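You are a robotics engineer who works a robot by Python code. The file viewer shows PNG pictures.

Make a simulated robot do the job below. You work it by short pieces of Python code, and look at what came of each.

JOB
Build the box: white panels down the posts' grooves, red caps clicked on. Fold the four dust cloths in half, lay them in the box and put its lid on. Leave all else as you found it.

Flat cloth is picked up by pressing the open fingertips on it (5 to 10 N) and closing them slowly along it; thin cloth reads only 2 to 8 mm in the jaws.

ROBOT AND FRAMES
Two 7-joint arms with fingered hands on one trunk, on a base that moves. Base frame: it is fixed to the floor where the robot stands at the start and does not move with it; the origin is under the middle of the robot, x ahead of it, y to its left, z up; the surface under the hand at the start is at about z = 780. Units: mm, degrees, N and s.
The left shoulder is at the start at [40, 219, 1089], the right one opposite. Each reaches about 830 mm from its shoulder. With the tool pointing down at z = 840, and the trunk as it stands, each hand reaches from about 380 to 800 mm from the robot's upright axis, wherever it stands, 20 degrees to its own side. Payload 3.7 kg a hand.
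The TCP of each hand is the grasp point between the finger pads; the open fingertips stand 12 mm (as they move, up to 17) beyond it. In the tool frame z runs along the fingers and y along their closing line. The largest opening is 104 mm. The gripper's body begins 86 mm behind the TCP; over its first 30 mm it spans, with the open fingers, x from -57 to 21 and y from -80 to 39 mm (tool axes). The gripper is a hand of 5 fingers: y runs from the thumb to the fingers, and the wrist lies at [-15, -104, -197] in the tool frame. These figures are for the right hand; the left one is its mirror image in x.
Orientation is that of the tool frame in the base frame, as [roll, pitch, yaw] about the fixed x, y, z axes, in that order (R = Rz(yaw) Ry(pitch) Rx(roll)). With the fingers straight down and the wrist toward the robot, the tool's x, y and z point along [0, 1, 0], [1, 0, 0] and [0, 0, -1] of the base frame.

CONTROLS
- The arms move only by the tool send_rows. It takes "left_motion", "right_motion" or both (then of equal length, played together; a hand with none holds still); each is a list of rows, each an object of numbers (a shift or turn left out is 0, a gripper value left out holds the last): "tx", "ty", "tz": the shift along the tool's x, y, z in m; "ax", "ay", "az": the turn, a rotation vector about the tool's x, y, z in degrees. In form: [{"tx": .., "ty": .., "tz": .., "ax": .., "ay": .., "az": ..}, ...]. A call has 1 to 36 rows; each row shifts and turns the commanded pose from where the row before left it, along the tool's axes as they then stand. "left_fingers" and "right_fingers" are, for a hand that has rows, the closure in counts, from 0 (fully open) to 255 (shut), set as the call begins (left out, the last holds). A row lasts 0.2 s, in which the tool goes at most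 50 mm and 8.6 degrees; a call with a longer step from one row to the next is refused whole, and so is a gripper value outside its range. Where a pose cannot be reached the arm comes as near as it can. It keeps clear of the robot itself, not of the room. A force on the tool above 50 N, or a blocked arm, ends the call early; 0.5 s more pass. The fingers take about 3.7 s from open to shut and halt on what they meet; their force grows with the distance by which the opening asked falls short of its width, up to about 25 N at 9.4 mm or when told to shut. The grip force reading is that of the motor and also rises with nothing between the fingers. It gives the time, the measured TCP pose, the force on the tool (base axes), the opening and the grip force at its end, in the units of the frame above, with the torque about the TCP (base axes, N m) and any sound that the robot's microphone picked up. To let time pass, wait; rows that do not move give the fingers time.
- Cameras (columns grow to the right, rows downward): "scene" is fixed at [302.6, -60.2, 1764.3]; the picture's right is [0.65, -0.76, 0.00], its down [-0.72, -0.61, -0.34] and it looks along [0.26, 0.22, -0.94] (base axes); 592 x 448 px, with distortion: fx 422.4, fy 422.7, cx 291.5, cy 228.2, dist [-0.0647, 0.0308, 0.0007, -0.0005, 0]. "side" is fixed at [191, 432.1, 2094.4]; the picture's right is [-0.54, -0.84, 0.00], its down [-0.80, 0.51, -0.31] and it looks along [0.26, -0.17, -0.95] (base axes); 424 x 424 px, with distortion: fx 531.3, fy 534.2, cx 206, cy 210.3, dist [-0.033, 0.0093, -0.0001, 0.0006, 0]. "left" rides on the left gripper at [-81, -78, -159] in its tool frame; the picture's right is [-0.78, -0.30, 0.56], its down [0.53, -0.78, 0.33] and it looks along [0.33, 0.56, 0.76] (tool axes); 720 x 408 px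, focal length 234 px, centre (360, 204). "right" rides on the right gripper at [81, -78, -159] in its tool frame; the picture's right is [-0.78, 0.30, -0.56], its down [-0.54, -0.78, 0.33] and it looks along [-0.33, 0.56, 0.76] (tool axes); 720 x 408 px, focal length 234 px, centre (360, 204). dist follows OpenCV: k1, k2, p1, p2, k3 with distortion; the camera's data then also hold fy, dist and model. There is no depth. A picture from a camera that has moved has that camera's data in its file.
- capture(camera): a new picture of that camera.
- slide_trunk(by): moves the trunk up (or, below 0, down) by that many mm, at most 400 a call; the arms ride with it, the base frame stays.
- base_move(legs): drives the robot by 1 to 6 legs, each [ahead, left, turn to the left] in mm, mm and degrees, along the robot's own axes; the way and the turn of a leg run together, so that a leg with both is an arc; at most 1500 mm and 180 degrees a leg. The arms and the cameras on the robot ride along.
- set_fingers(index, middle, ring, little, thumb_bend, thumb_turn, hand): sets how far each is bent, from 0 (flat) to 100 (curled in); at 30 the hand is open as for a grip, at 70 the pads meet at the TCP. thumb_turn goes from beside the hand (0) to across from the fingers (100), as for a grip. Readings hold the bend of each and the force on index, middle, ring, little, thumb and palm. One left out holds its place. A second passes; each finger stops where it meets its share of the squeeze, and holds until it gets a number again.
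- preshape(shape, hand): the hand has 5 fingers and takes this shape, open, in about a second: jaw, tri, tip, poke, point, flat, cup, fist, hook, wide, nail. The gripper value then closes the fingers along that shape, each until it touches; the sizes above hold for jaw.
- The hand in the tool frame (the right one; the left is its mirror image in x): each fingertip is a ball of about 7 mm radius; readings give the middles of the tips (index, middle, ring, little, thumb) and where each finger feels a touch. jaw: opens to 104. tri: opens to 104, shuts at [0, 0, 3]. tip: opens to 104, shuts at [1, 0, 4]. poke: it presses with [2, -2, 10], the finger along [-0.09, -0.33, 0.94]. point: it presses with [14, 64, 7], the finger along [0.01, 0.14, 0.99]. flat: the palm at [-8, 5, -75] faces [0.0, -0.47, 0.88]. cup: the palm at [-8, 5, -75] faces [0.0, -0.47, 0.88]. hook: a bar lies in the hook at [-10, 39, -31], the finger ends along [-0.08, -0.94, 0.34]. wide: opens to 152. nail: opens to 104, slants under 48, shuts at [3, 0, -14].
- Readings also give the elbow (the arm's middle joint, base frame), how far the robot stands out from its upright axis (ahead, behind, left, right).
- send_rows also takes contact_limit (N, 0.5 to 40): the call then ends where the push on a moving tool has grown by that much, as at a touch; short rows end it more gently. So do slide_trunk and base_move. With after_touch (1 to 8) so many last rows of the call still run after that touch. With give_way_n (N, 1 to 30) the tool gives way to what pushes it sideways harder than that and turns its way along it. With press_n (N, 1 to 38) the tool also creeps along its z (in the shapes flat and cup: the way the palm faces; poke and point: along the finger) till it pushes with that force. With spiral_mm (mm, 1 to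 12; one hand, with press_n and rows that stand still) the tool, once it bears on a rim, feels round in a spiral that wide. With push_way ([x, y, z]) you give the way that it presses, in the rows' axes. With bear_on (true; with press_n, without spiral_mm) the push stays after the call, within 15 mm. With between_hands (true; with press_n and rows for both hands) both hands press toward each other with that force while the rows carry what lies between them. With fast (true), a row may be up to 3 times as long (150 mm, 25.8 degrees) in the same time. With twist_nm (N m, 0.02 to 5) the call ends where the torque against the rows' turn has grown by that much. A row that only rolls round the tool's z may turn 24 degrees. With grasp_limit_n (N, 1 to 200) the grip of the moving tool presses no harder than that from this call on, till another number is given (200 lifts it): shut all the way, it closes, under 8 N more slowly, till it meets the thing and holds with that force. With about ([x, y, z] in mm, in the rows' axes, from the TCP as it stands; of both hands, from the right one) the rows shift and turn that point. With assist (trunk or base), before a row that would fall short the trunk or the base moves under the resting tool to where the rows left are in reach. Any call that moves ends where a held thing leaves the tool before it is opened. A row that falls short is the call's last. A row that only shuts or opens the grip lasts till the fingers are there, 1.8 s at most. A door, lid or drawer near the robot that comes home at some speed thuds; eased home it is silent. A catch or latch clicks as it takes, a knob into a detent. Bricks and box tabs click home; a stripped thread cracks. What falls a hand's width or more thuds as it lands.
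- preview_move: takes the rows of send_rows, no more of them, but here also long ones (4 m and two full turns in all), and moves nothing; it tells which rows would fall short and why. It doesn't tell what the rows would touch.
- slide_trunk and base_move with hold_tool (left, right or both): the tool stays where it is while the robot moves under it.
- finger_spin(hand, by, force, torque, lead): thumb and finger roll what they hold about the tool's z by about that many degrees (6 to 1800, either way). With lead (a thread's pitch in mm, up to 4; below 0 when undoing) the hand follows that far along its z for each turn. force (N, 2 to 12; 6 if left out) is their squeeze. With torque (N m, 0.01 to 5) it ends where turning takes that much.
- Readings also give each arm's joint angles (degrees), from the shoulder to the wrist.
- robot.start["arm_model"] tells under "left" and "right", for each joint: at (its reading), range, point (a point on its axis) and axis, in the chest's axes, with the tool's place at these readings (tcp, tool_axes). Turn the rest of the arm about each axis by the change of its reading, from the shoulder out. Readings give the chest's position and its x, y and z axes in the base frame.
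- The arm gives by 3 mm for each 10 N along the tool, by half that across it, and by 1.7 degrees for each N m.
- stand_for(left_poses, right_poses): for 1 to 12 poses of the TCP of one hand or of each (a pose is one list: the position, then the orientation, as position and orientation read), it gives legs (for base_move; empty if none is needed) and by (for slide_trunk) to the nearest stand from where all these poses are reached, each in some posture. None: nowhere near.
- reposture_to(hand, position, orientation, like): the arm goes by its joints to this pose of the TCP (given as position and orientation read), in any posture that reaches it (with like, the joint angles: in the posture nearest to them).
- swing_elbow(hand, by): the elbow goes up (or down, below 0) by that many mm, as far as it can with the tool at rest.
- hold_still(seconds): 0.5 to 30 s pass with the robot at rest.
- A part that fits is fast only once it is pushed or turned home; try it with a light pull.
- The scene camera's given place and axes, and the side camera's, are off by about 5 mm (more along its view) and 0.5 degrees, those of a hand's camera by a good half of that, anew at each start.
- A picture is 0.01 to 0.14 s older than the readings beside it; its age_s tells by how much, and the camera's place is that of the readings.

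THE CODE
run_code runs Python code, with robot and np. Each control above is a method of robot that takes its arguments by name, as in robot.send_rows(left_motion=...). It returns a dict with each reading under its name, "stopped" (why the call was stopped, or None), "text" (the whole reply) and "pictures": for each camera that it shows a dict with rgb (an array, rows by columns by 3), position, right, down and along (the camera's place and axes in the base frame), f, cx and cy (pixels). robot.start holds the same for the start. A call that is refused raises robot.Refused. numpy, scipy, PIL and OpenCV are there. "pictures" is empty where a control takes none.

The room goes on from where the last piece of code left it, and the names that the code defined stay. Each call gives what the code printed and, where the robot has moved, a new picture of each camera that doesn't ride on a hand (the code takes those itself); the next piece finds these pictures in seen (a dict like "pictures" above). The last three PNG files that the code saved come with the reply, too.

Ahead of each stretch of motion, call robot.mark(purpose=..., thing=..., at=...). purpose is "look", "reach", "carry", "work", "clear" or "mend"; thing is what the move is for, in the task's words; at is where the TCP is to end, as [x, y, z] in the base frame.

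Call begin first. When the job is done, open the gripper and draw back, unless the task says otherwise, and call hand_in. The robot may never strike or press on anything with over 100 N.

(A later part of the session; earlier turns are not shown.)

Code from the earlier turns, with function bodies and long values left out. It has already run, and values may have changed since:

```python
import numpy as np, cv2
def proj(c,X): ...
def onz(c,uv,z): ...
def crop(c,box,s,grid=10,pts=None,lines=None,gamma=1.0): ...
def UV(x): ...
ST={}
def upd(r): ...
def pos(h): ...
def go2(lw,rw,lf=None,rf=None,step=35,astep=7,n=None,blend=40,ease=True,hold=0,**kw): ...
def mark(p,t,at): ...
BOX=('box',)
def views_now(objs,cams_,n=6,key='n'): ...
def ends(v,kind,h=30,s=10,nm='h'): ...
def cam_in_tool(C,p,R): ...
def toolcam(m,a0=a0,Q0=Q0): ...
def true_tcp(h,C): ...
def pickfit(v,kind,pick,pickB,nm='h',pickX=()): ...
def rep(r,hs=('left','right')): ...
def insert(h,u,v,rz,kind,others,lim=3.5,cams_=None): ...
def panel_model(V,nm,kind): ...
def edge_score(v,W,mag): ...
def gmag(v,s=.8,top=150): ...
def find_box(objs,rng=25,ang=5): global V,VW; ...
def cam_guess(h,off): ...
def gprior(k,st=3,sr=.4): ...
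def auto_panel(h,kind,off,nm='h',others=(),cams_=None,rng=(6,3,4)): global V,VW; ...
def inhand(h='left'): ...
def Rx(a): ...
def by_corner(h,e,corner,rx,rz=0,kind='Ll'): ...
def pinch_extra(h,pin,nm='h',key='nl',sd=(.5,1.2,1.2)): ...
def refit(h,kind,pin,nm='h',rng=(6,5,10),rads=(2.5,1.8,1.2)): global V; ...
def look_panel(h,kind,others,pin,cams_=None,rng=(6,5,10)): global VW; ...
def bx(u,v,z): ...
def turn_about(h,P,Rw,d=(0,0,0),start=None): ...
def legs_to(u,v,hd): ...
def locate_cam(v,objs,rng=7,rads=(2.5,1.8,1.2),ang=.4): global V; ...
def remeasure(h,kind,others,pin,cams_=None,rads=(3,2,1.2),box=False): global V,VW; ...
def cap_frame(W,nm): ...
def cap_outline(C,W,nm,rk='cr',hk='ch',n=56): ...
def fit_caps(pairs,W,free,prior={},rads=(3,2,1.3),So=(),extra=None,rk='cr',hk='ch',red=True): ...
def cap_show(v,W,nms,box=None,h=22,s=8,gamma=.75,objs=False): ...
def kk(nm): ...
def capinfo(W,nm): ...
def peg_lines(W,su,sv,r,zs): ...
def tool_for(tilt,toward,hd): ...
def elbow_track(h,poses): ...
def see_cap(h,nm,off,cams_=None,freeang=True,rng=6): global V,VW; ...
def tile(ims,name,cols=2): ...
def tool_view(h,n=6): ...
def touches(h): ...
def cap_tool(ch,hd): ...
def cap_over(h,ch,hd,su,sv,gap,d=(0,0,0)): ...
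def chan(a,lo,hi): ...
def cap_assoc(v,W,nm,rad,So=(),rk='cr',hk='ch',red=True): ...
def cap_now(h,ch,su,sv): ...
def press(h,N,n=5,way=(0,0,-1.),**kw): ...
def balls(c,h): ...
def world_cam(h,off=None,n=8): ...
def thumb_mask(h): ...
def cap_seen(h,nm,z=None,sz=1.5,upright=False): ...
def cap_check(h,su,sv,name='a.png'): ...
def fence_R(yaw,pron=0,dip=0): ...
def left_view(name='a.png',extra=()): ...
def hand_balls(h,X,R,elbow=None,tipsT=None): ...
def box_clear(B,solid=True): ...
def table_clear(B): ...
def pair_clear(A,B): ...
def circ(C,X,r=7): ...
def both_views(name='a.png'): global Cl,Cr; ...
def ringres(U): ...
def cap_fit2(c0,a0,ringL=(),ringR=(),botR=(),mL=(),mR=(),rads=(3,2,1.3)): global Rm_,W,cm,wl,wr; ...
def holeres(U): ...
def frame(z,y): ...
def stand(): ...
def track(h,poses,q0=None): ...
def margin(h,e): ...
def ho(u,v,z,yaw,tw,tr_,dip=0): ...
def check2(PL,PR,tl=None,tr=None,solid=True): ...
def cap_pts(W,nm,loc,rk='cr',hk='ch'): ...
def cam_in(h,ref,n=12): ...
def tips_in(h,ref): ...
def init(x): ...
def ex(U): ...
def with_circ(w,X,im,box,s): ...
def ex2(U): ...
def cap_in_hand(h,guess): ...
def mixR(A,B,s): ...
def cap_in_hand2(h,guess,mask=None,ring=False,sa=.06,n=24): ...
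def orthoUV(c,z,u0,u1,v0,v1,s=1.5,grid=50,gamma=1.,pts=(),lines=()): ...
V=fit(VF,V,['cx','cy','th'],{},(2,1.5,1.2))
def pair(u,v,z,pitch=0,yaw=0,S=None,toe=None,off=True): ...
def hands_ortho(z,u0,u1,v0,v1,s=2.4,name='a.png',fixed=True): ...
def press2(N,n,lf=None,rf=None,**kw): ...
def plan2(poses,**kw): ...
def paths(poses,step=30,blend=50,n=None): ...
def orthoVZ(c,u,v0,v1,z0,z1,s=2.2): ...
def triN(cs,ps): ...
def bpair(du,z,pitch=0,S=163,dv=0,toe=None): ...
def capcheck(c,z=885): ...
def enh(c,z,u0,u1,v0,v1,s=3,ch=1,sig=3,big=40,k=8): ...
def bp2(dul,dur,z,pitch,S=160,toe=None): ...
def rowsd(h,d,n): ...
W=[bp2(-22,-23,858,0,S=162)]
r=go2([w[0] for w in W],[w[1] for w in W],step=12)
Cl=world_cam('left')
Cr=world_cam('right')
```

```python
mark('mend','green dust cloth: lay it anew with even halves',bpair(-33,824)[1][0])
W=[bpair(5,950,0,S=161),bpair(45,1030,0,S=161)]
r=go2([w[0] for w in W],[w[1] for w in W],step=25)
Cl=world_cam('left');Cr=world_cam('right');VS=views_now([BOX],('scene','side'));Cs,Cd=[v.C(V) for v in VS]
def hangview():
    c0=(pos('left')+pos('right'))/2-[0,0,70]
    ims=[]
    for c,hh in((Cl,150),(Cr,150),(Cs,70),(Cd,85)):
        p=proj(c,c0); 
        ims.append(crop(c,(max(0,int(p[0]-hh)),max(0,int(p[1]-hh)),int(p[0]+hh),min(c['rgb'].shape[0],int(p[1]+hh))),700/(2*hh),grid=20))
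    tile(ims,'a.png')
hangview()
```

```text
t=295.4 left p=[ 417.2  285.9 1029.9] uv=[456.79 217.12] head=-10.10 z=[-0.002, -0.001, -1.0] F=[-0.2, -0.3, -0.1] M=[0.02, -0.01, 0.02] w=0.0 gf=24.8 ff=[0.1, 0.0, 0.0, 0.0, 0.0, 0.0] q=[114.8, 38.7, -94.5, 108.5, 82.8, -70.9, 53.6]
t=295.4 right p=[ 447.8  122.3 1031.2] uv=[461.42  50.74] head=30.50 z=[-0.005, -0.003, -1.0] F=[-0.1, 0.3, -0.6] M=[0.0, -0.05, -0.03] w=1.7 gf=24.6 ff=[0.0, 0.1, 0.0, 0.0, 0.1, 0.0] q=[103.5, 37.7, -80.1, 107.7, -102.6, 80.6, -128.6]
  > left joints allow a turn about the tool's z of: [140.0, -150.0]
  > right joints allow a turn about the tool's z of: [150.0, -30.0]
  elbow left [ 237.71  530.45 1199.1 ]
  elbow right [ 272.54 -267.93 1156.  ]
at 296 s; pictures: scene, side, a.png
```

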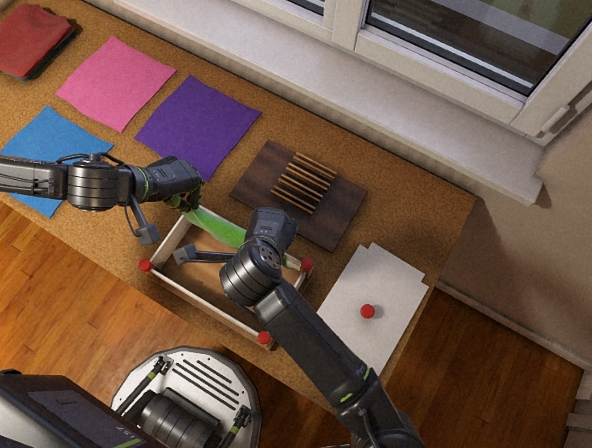

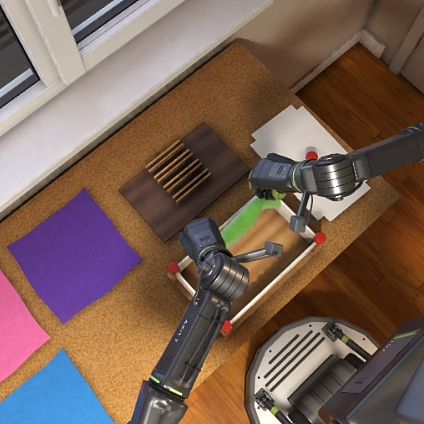

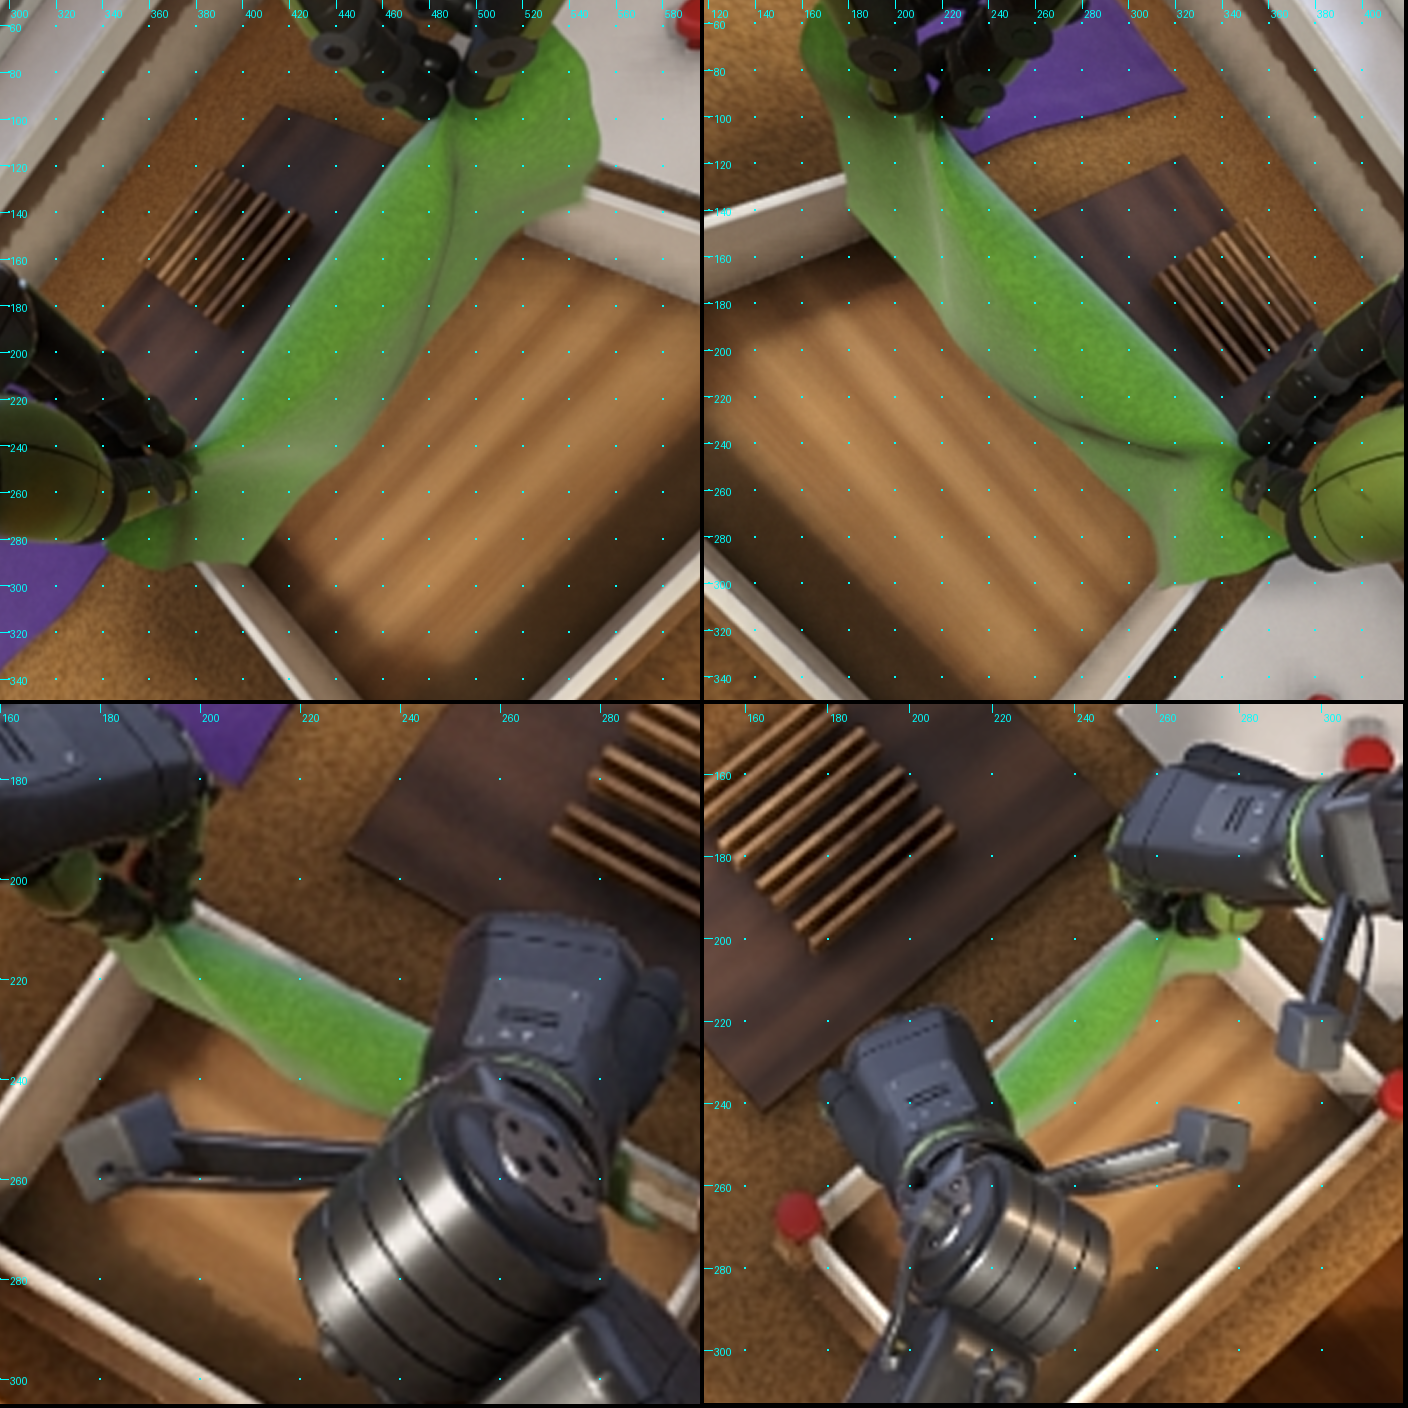

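```python
print('near right',triN([Cl,Cr,Cd],[(546,137),(312,302),(280,206)]))
print('near left',triN([Cl,Cr,Cs],[(402,291),(180,138),(184,219)]))
for z in(880,900,920): print('far right',z,UV(onz(Cs,(291,269),z)))
JS=[[7,6,5],[-11,7,4],[-28,2,0],[-43,3,-12],[0,-10,3]];JSL=[[-a,b,c] for a,b,c in JS]
W=[bpair(135,1028,S=161),bpair(130,950,S=161),bpair(75,905,6,S=161),bpair(42,865,8,S=161),bpair(22,838,5,S=161),bpair(-10,829,0,S=161),bpair(-34,824,-7,S=161)]
PL,PR=paths(W,step=20,blend=25)
check2(PL,PR,JSL,JS,solid=False)
print(np.array([UV(p[0]) for p in PR]).round(0).T)
```

```text
near right (array([441.1,  13.8, 916.4]), [2.7, 3.3, 4.9])
near left (array([445.7, 248.6, 917.3]), [3.3, 3.3, 5.8])
far right 880 [479.57   4.88 880.  ]
far right 900 [475.27   2.27 900.  ]
far right 920 [470.98  -0.34 920.  ]
rows: boxL boxR tabL tabR pair errL errR elbL elbR
[[ 141  140  140  140  138  123  106   89   72   55   42   33   22   14   13    9   19   19   19   19   17]
 [ 142  141  141  141  138  123  106   89   72   55   42   33   22   14   14   10   19   19   19   19   17]
 [ 240  240  239  239  234  217  198  178  160  145  133  120  106   91   75   60   48   41   37   35   34]
 [ 241  241  240  240  234  217  198  178  160  146  133  120  106   91   76   61   48   42   38   36   34]
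 [  15   15   15   15   15   15   15   15   15   15   15   15   15   15   15   15   15   15   15   15   15]
 [   0    0    0    0    0    0    0    0    0    0    0    0    0    0    0    0    0    0    0    0    0]
 [   0    0    0    0    0    0    0    0    0    0    0    0    0    0    0    0    0    0    0    0    0]
 [1197 1195 1193 1191 1187 1178 1170 1162 1155 1150 1145 1139 1132 1123 1113 1106 1101 1100 1101 1103 1104]
 [1154 1153 1151 1150 1147 1138 1129 1120 1112 1104 1098 1091 1083 1075 1066 1059 1054 1052 1053 1054 1054]]
[ 251.33  542.85 1103.55    0.     94.05   41.48 -107.52  124.68   54.62  -62.65   74.75] [ 263.72 -290.23 1053.97    0.     81.75   42.41  -93.31  124.63 -127.28   71.53 -110.95]
[[ 469.  485.  504.  524.  542.  549.  548.  546.  539.  527.  512.  497.  483.  471.  458.  447.  432.  414.  398.  387.  381.]
 [  51.   51.   51.   52.   52.   52.   52.   52.   52.   52.   51.   51.   51.   51.   50.   50.   50.   50.   49.   49.   49.]
 [1031. 1030. 1030. 1029. 1024. 1007.  987.  968.  950.  935.  923.  910.  896.  882.  866.  851.  838.  832.  828.  826.  824.]]
at 296 s; pictures: none, as the robot has not moved
```

```python
W=[bpair(135,1026,S=161),bpair(130,950,S=161),bpair(68,908,6,S=161),bpair(33,868,8,S=161),bpair(12,840,5,S=161)]
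PL,PR=paths(W,step=20,blend=25)
check2(PL,PR,JSL,JS,solid=False)
r=go2([w[0] for w in W],[w[1] for w in W],step=20,blend=25)
Cl=world_cam('left');Cr=world_cam('right')
tile([crop(Cl,(250,20,650,370),2.2,grid=0,gamma=.7),crop(Cr,(70,20,470,370),2.2,grid=0,gamma=.7)],'b.png')
```

```text
rows: boxL boxR tabL tabR pair errL errR elbL elbR
[[ 141  140  139  139  137  123  106   89   72   56   44   36   28   19   19   18   19   19]
 [ 142  141  140  140  137  122  105   89   72   56   45   36   28   20   19   19   19   19]
 [ 240  239  238  237  233  217  197  178  160  147  136  124  112   97   83   68   56   50]
 [ 241  240  239  238  233  216  197  178  160  147  136  125  112   98   83   69   56   50]
 [  15   15   15   15   15   15   15   15   15   15   15   15   15   15   15   15   15   15]
 [   0    0    0    0    0    0    0    0    0    0    0    0    0    0    0    0    0    0]
 [   0    0    0    0    0    0    0    0    0    0    0    0    0    0    0    0    0    0]
 [1197 1195 1193 1190 1186 1178 1170 1162 1155 1151 1147 1142 1135 1127 1118 1110 1104 1101]
 [1154 1153 1151 1150 1146 1138 1129 1120 1112 1105 1100 1094 1087 1079 1070 1062 1057 1054]]
[ 252.13  541.99 1101.42    0.     93.54   41.28 -107.43  123.64   41.3   -62.64   77.76] [ 264.47 -289.26 1053.96    0.     81.81   42.18  -93.77  123.59 -139.77   69.84 -109.66]
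t=300.6 left p=[385.7 280.9 839.5] uv=[424.89 217.1 ] head=-9.76 z=[0.091, 0.016, -0.996] F=[-0.1, -0.6, -0.1] M=[0.07, -0.01, 0.06] w=0.0 gf=25.0 ff=[0.0, 0.1, 0.1, 0.0, 0.0, 0.0] q=[93.1, 41.4, -106.7, 124.1, 40.8, -63.6, 77.9]
t=300.6 right p=[414.5 116.7 839.8] uv=[427.65  50.42] head=29.95 z=[0.089, 0.017, -0.996] F=[-0.2, 0.1, -0.4] M=[0.03, -0.06, 0.0] w=0.3 gf=24.7 ff=[0.0, 0.0, 0.0, 0.0, 0.1, 0.0] q=[81.8, 42.3, -93.7, 124.0, -140.2, 70.0, -109.2]
  > left joints allow a turn about the tool's z of: [40.0, -110.0]
  > right joints allow a turn about the tool's z of: [310.0, -40.0]
  elbow left [ 251.96  543.07 1098.  ]
  elbow right [ 262.96 -288.79 1053.9 ]
at 301 s; pictures: scene, side, b.png
```

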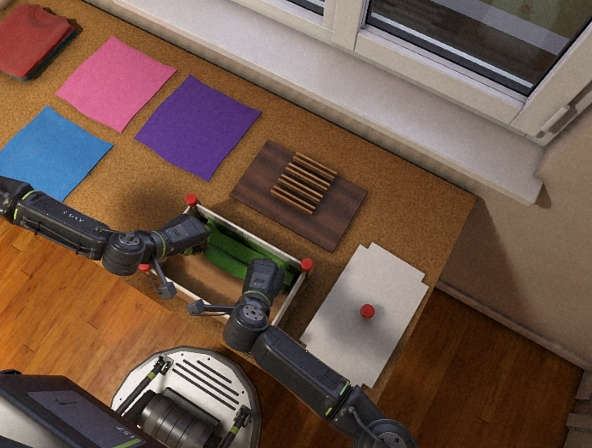

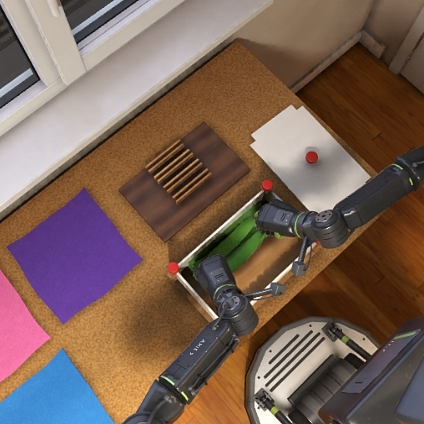

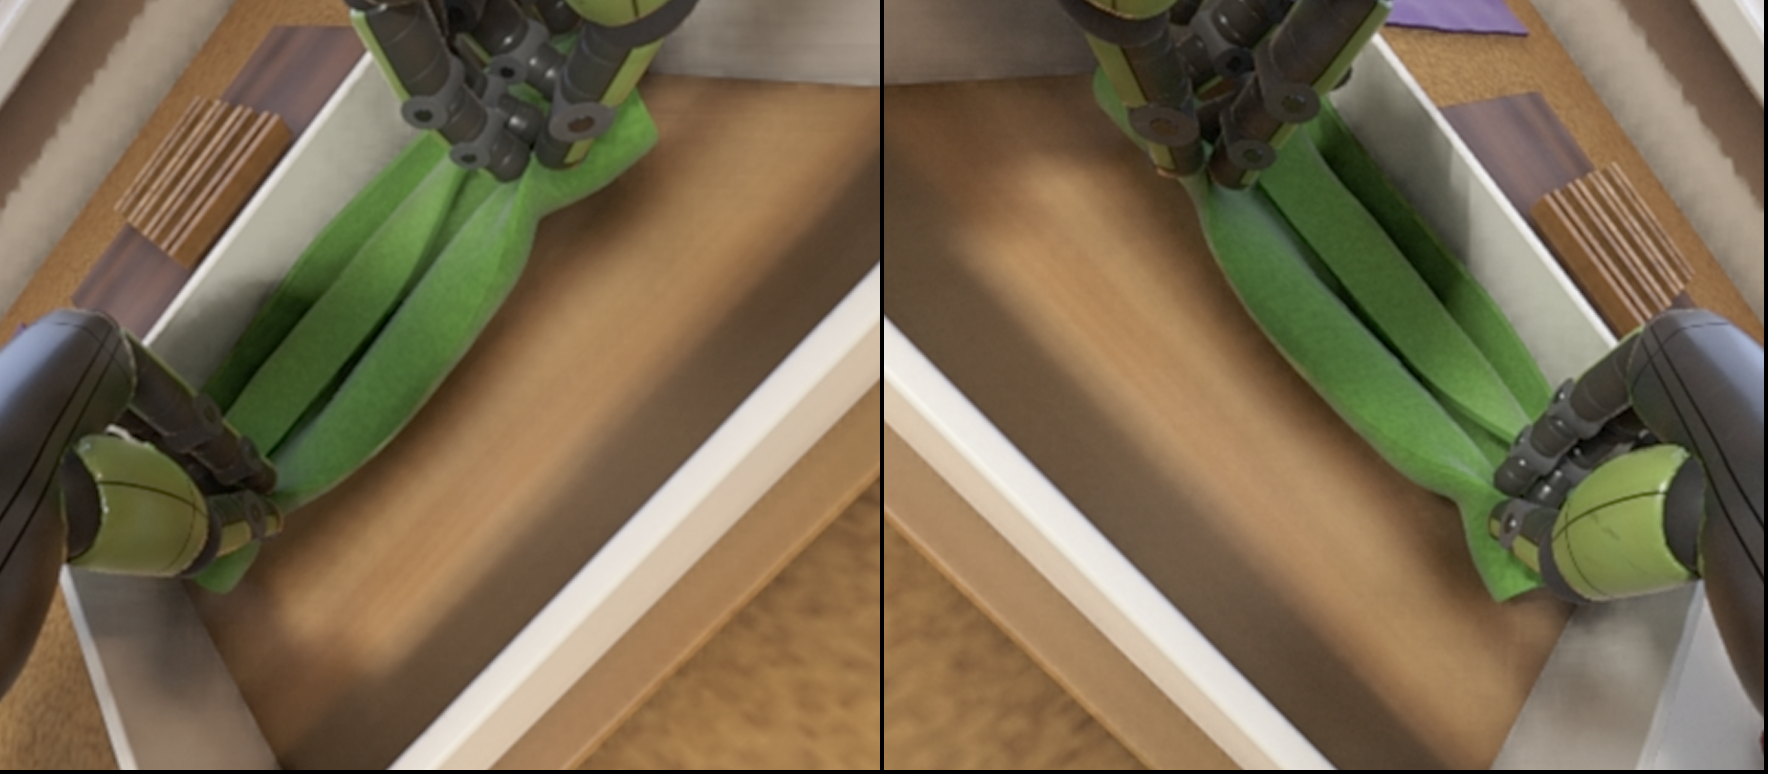

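```python
J25=[[6,19.5,4],[-11,19.5,4],[-28,20.5,0],[-43,22,-13],[0,-21,3]];J25L=[[-a,b,c] for a,b,c in J25]
W=[bpair(-15,834,-2,S=161),bpair(-41,826,-11,S=161)]
PL,PR=paths(W,step=10,blend=25)
check2(PL,PR,J25L,J25,solid=False)
r=go2([w[0] for w in W],[w[1] for w in W],step=10,blend=25)
Cl,Cr=hands_ortho(807,330,510,-25,290,2.8)
tile([crop(Cl,(250,20,650,370),2.2,grid=0,gamma=.7),crop(Cr,(70,20,470,370),2.2,grid=0,gamma=.7)],'b.png')
```

```text
rows: boxL boxR tabL tabR pair errL errR elbL elbR
[[  18   23   25   25   23   18   13   11]
 [  18   23   25   25   23   17   13   11]
 [  48   47   46   43   40   37   34   33]
 [  48   48   46   44   41   37   35   34]
 [  14   14   15   15   15   15   15   15]
 [   0    0    0    0    0    0    0    0]
 [   0    0    0    0    0    0    0    0]
 [1099 1101 1102 1103 1105 1105 1105 1106]
 [1054 1055 1056 1057 1057 1058 1058 1058]]
[ 251.09  542.32 1105.55    0.     94.52   41.43 -106.51  123.28   60.94  -62.68   71.62] [ 265.   -289.11 1057.61    0.     82.68   42.1   -92.71  123.2  -121.48   71.78 -112.79]
t=303.0 left p=[333.4 272.  825.9] uv=[371.85 216.5 ] head=-10.59 z=[-0.19, -0.031, -0.981] F=[0.1, -0.5, -0.1] M=[0.0, -0.04, 0.02] w=0.0 gf=25.4 ff=[0.0, 0.0, 0.0, 0.1, 0.0, 0.0] q=[95.0, 41.3, -106.7, 123.4, 61.3, -62.8, 71.6]
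t=303.0 right p=[361.9 106.5 827. ] uv=[374.1   48.58] head=30.28 z=[-0.188, -0.034, -0.982] F=[0.0, 0.6, -0.5] M=[0.03, -0.04, 0.01] w=0.0 gf=24.8 ff=[0.0, 0.1, 0.1, 0.0, 0.0, 0.0] q=[82.7, 42.5, -92.3, 123.8, -121.5, 72.1, -112.8]
  > left joints allow a turn about the tool's z of: [210.0, -120.0]
  > right joints allow a turn about the tool's z of: [320.0, -40.0]
  elbow left [ 252.07  543.15 1107.  ]
  elbow right [ 262.9  -289.79 1058.  ]
at 303 s; pictures: scene, side, a.png, b.png
```

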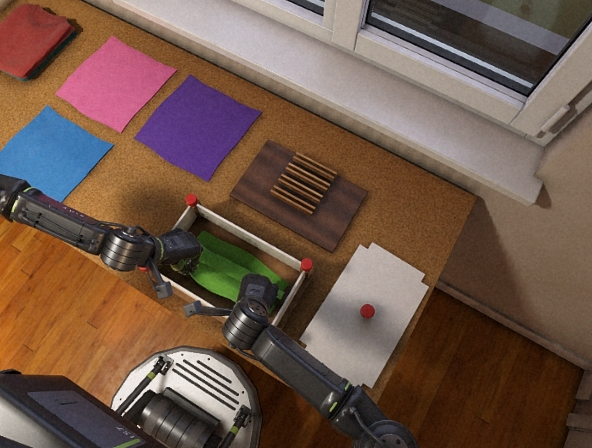

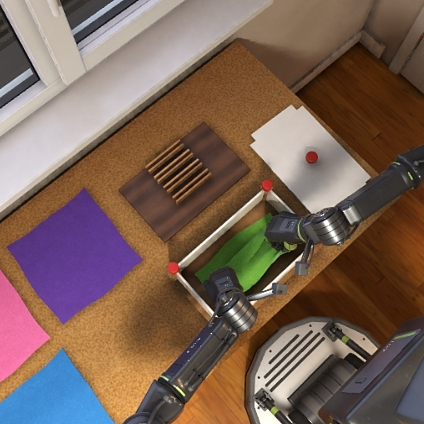

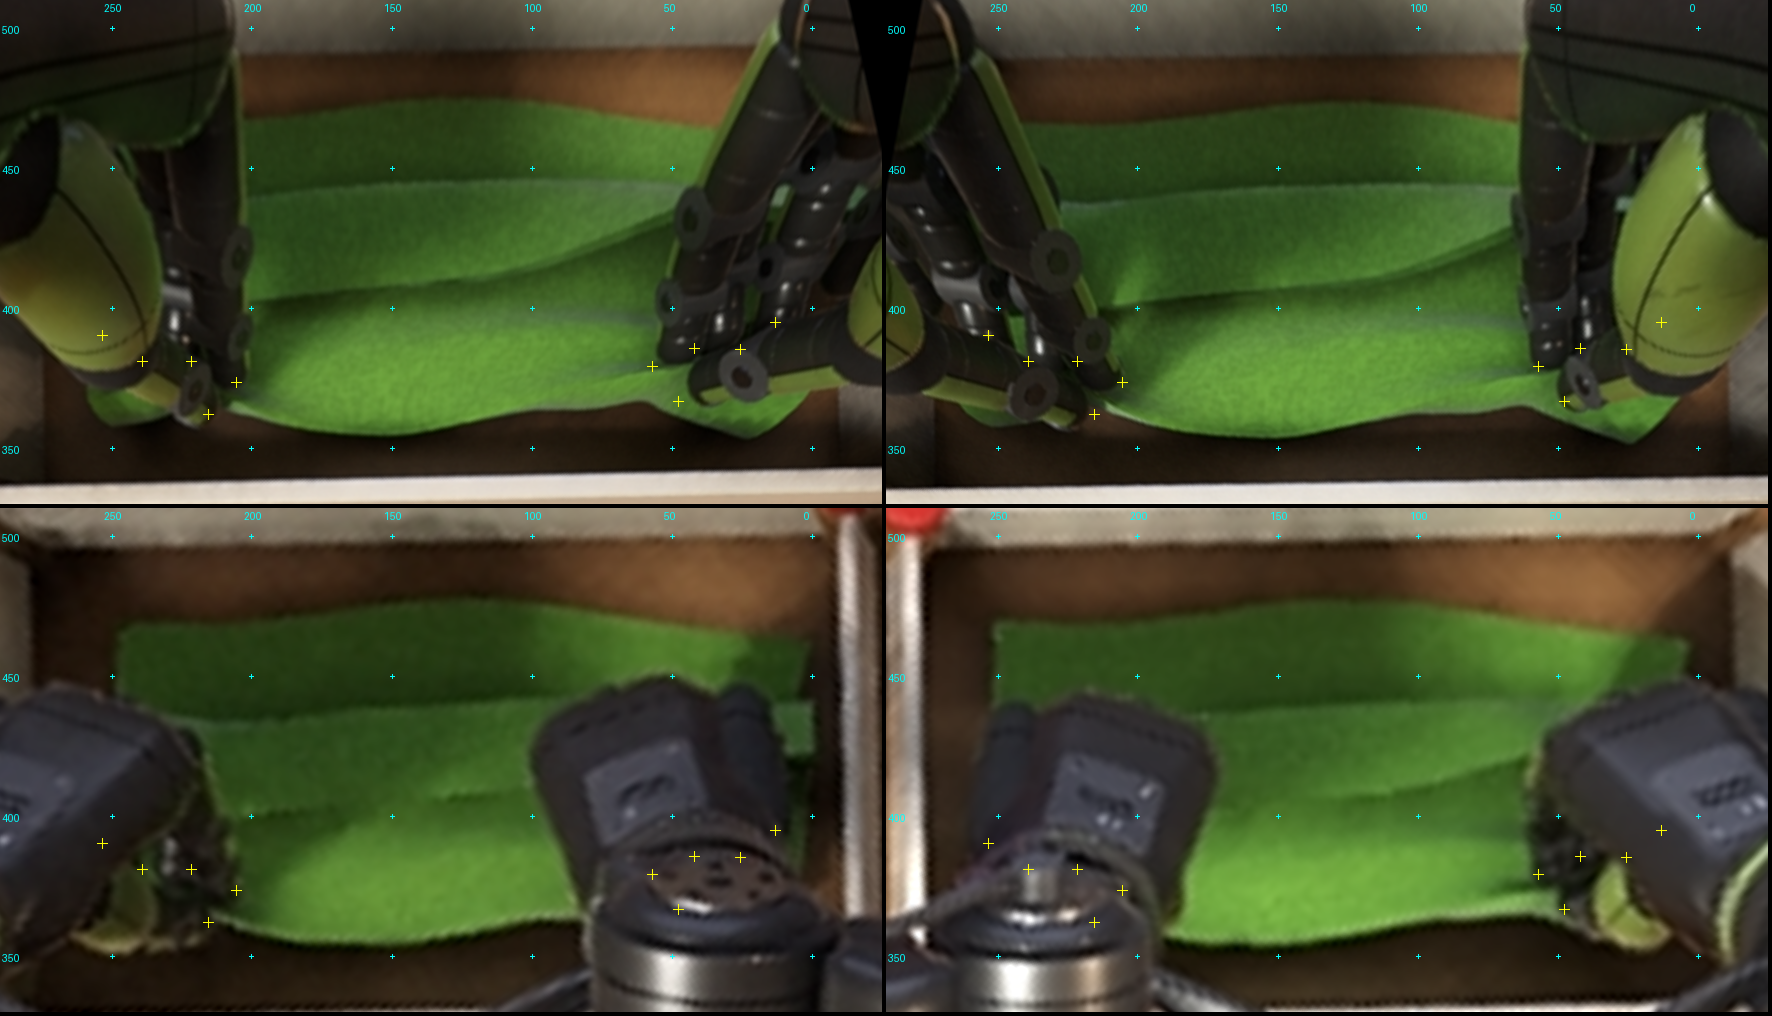

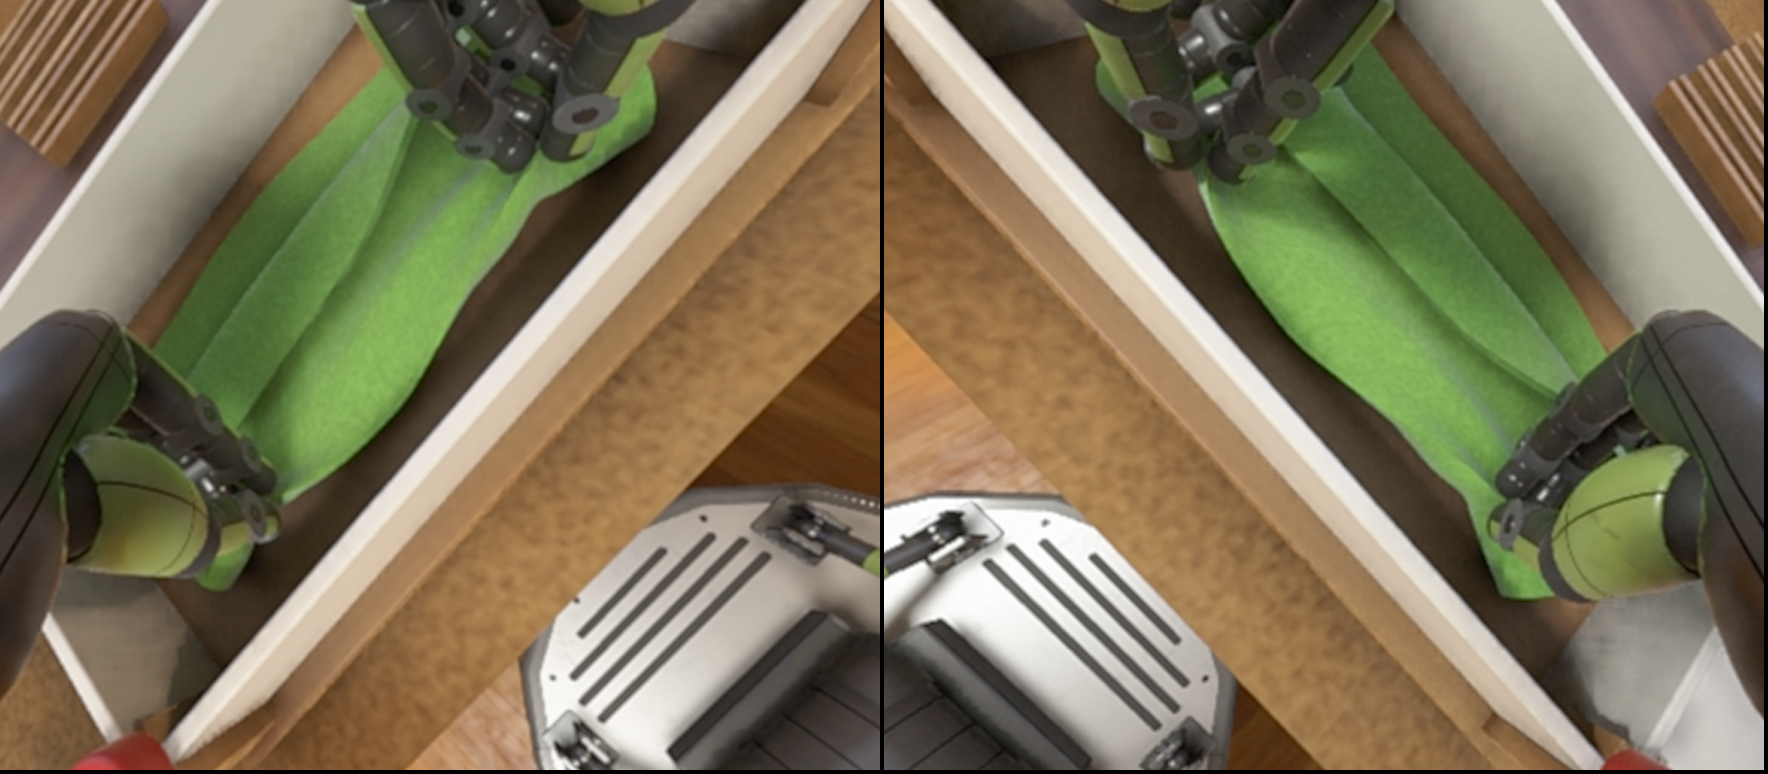

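```python
W=[bpair(-2,862,-3,S=161),bpair(28,895,0,S=161),bpair(48,914,0,S=161)]
r=go2([w[0] for w in W],[w[1] for w in W],step=14,blend=25)
Cl,Cr=hands_ortho(803,330,510,-25,290,2.8)
tile([crop(Cl,(250,20,650,370),2.2,grid=0,gamma=.7),crop(Cr,(70,20,470,370),2.2,grid=0,gamma=.7)],'b.png')
```

```text
t=305.6 left p=[420.6 286.4 913.8] uv=[460.22 217.08] head=-10.00 z=[-0.002, 0.0, -1.0] F=[0.1, -0.3, -0.6] M=[0.0, 0.0, 0.02] w=0.0 gf=25.4 ff=[0.1, 0.1, 0.0, 0.1, 0.0, 0.0] q=[103.8, 39.4, -102.3, 113.6, 65.8, -62.3, 62.6]
t=305.6 right p=[450.  122.3 914.3] uv=[463.59  50.4 ] head=30.10 z=[-0.008, 0.003, -1.0] F=[-0.1, 0.2, -0.6] M=[0.03, -0.03, -0.01] w=0.0 gf=25.0 ff=[0.0, 0.1, 0.1, 0.1, 0.1, 0.0] q=[92.0, 40.0, -87.8, 113.3, -117.6, 71.0, -122.0]
  > left joints allow a turn about the tool's z of: [200.0, -150.0]
  > right joints allow a turn about the tool's z of: [320.0, -30.0]
  elbow left [ 252.75  534.04 1147.  ]
  elbow right [ 272.84 -278.21 1099.  ]
at 306 s; pictures: scene, side, a.png, b.png
```

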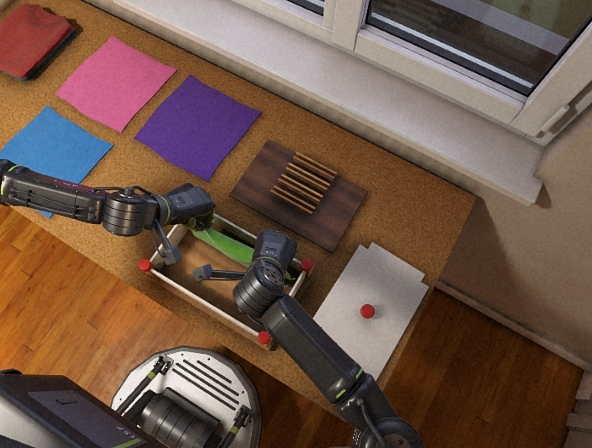

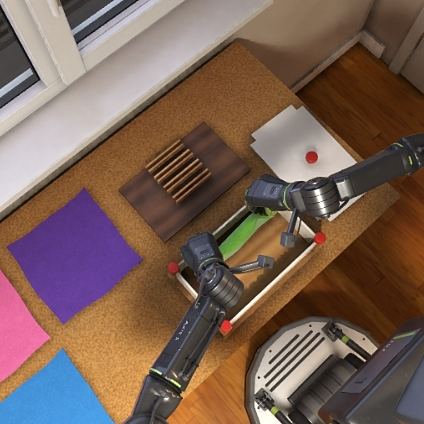

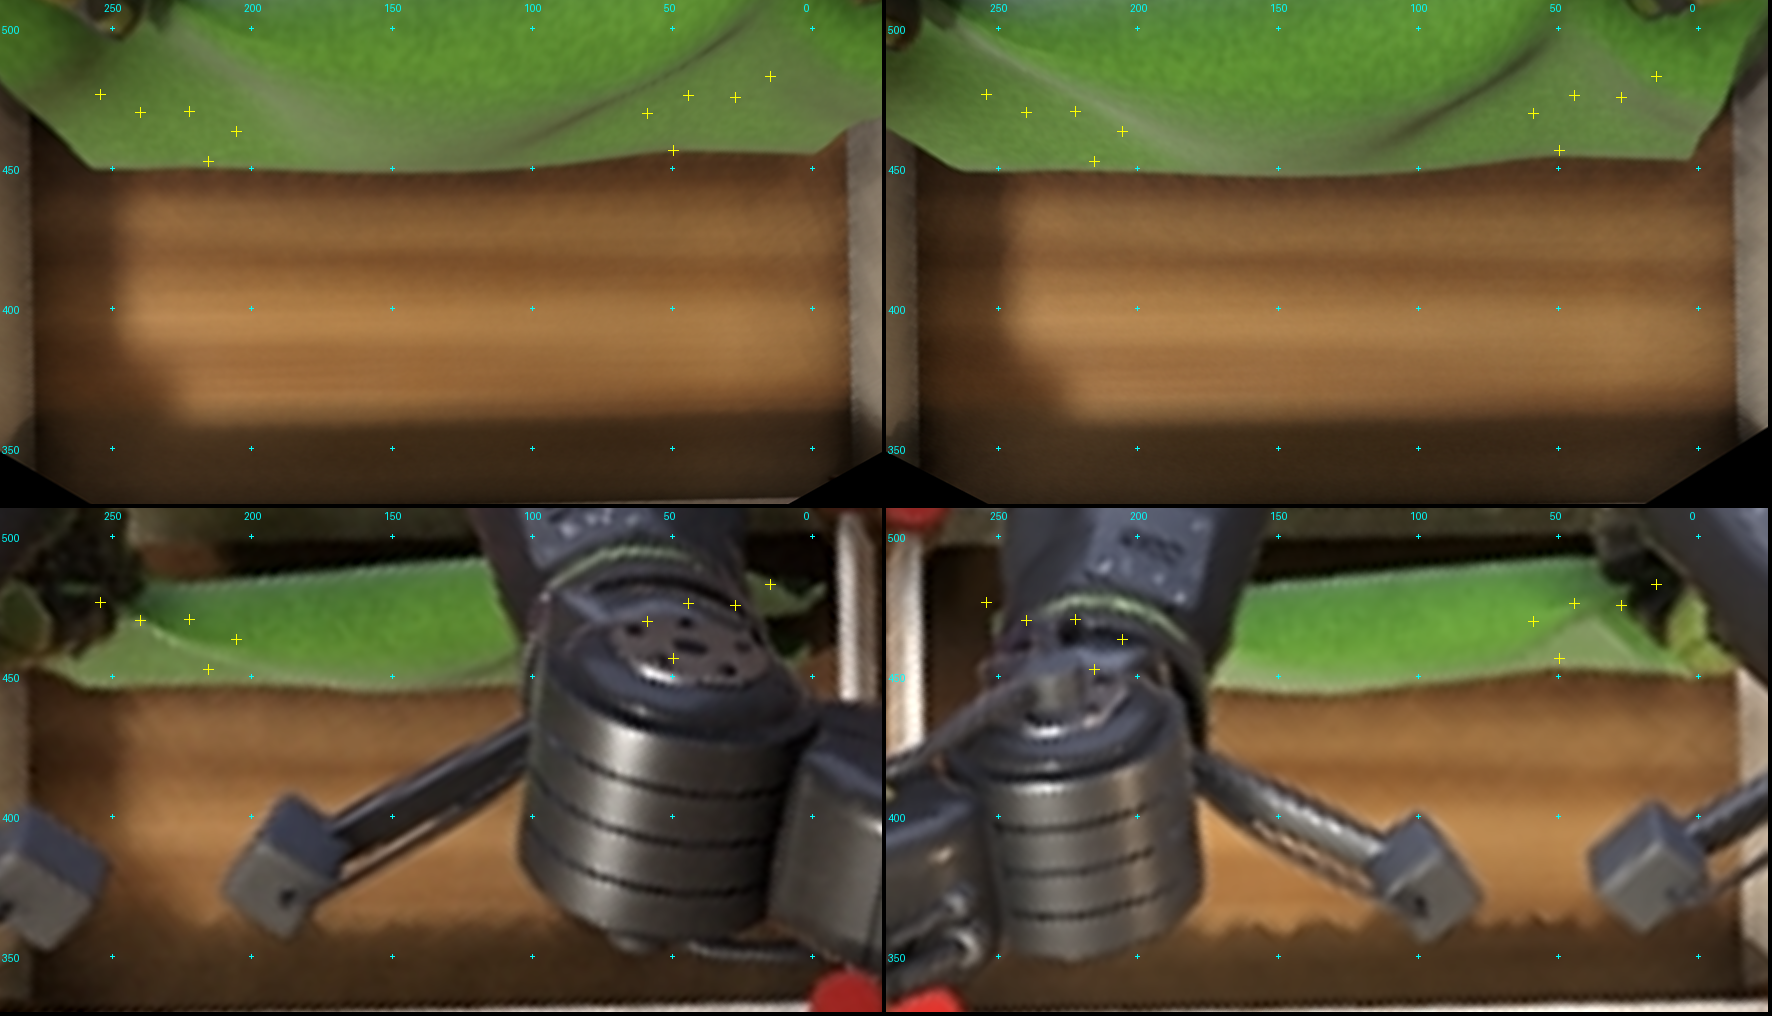

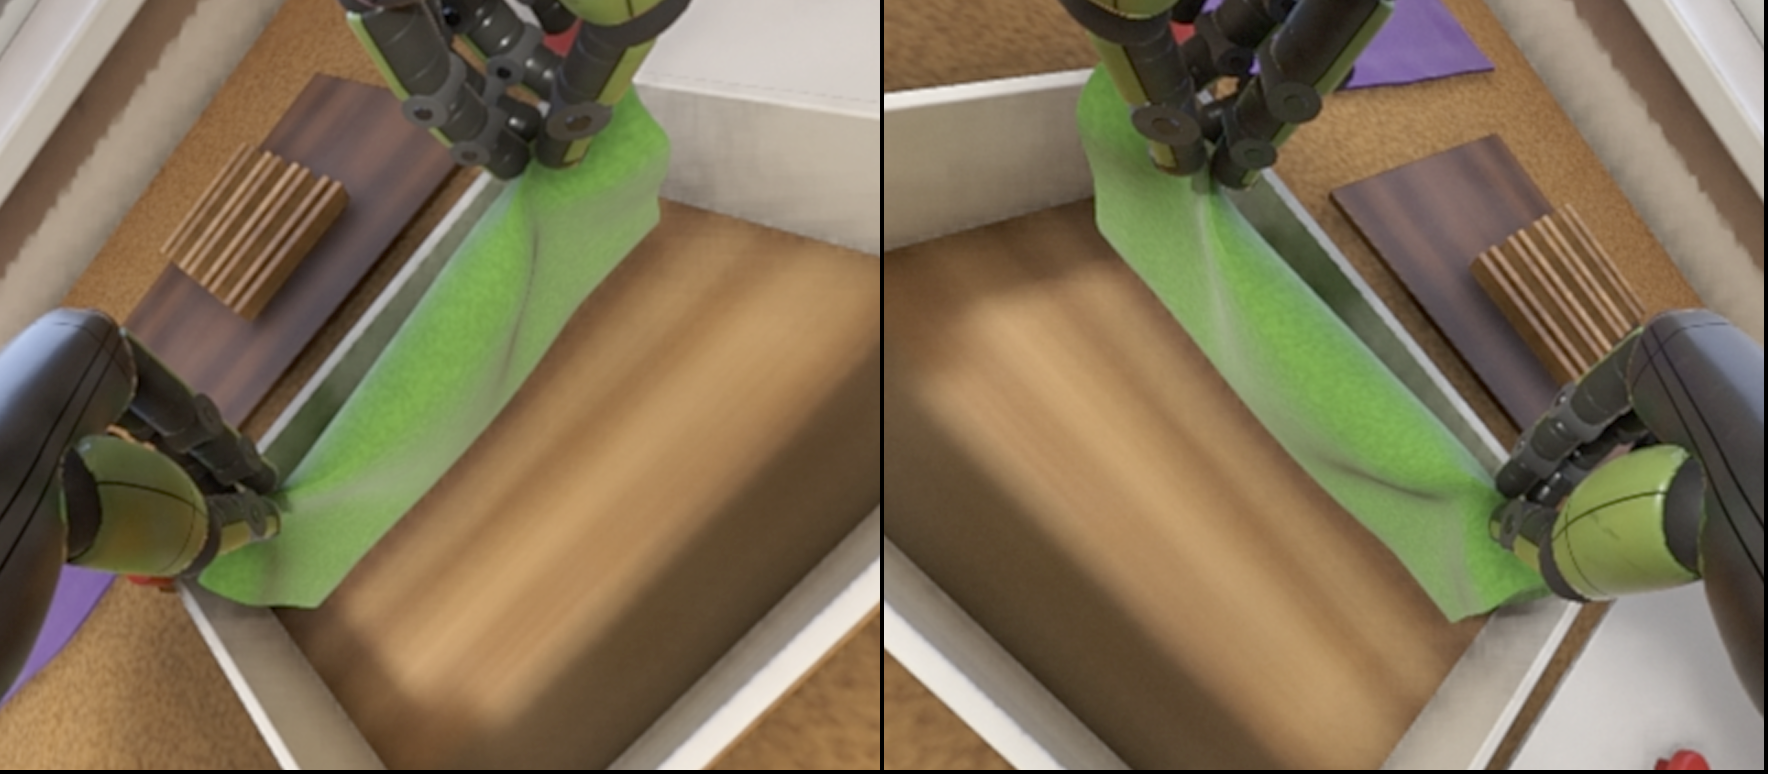

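```python
W=[bpair(56,927,0,S=161),bpair(76,931,0,S=161)]
r=go2([w[0] for w in W],[w[1] for w in W],step=10,blend=10)
Cl,Cr=hands_ortho(803,380,560,-25,290,2.8)
tile([crop(Cl,(250,20,650,370),2.2,grid=0,gamma=.7),crop(Cr,(70,20,470,370),2.2,grid=0,gamma=.7)],'b.png')
```

```text
t=307.5 left p=[448.8 291.8 930.8] uv=[488.92 218.  ] head=-10.00 z=[-0.002, 0.0, -1.0] F=[-0.1, -0.6, -0.2] M=[0.06, -0.02, 0.06] w=0.0 gf=24.6 ff=[0.0, 0.0, 0.0, 0.0, 0.1, 0.1] q=[104.3, 37.5, -100.7, 106.6, 70.1, -61.7, 56.5]
t=307.5 right p=[477.2 128.1 931.3] uv=[491.36  51.87] head=30.20 z=[0.009, -0.005, -1.0] F=[-0.2, 0.2, -0.6] M=[0.01, -0.04, -0.01] w=0.0 gf=24.7 ff=[0.1, 0.0, 0.1, 0.0, 0.0, 0.0] q=[93.5, 37.7, -86.9, 107.0, -115.5, 70.7, -126.6]
  > left joints allow a turn about the tool's z of: [140.0, -160.0]
  > right joints allow a turn about the tool's z of: [170.0, -30.0]
  elbow left [ 258.47  526.04 1151.  ]
  elbow right [ 279.61 -268.04 1107.  ]
at 308 s; pictures: scene, side, a.png, b.png
```

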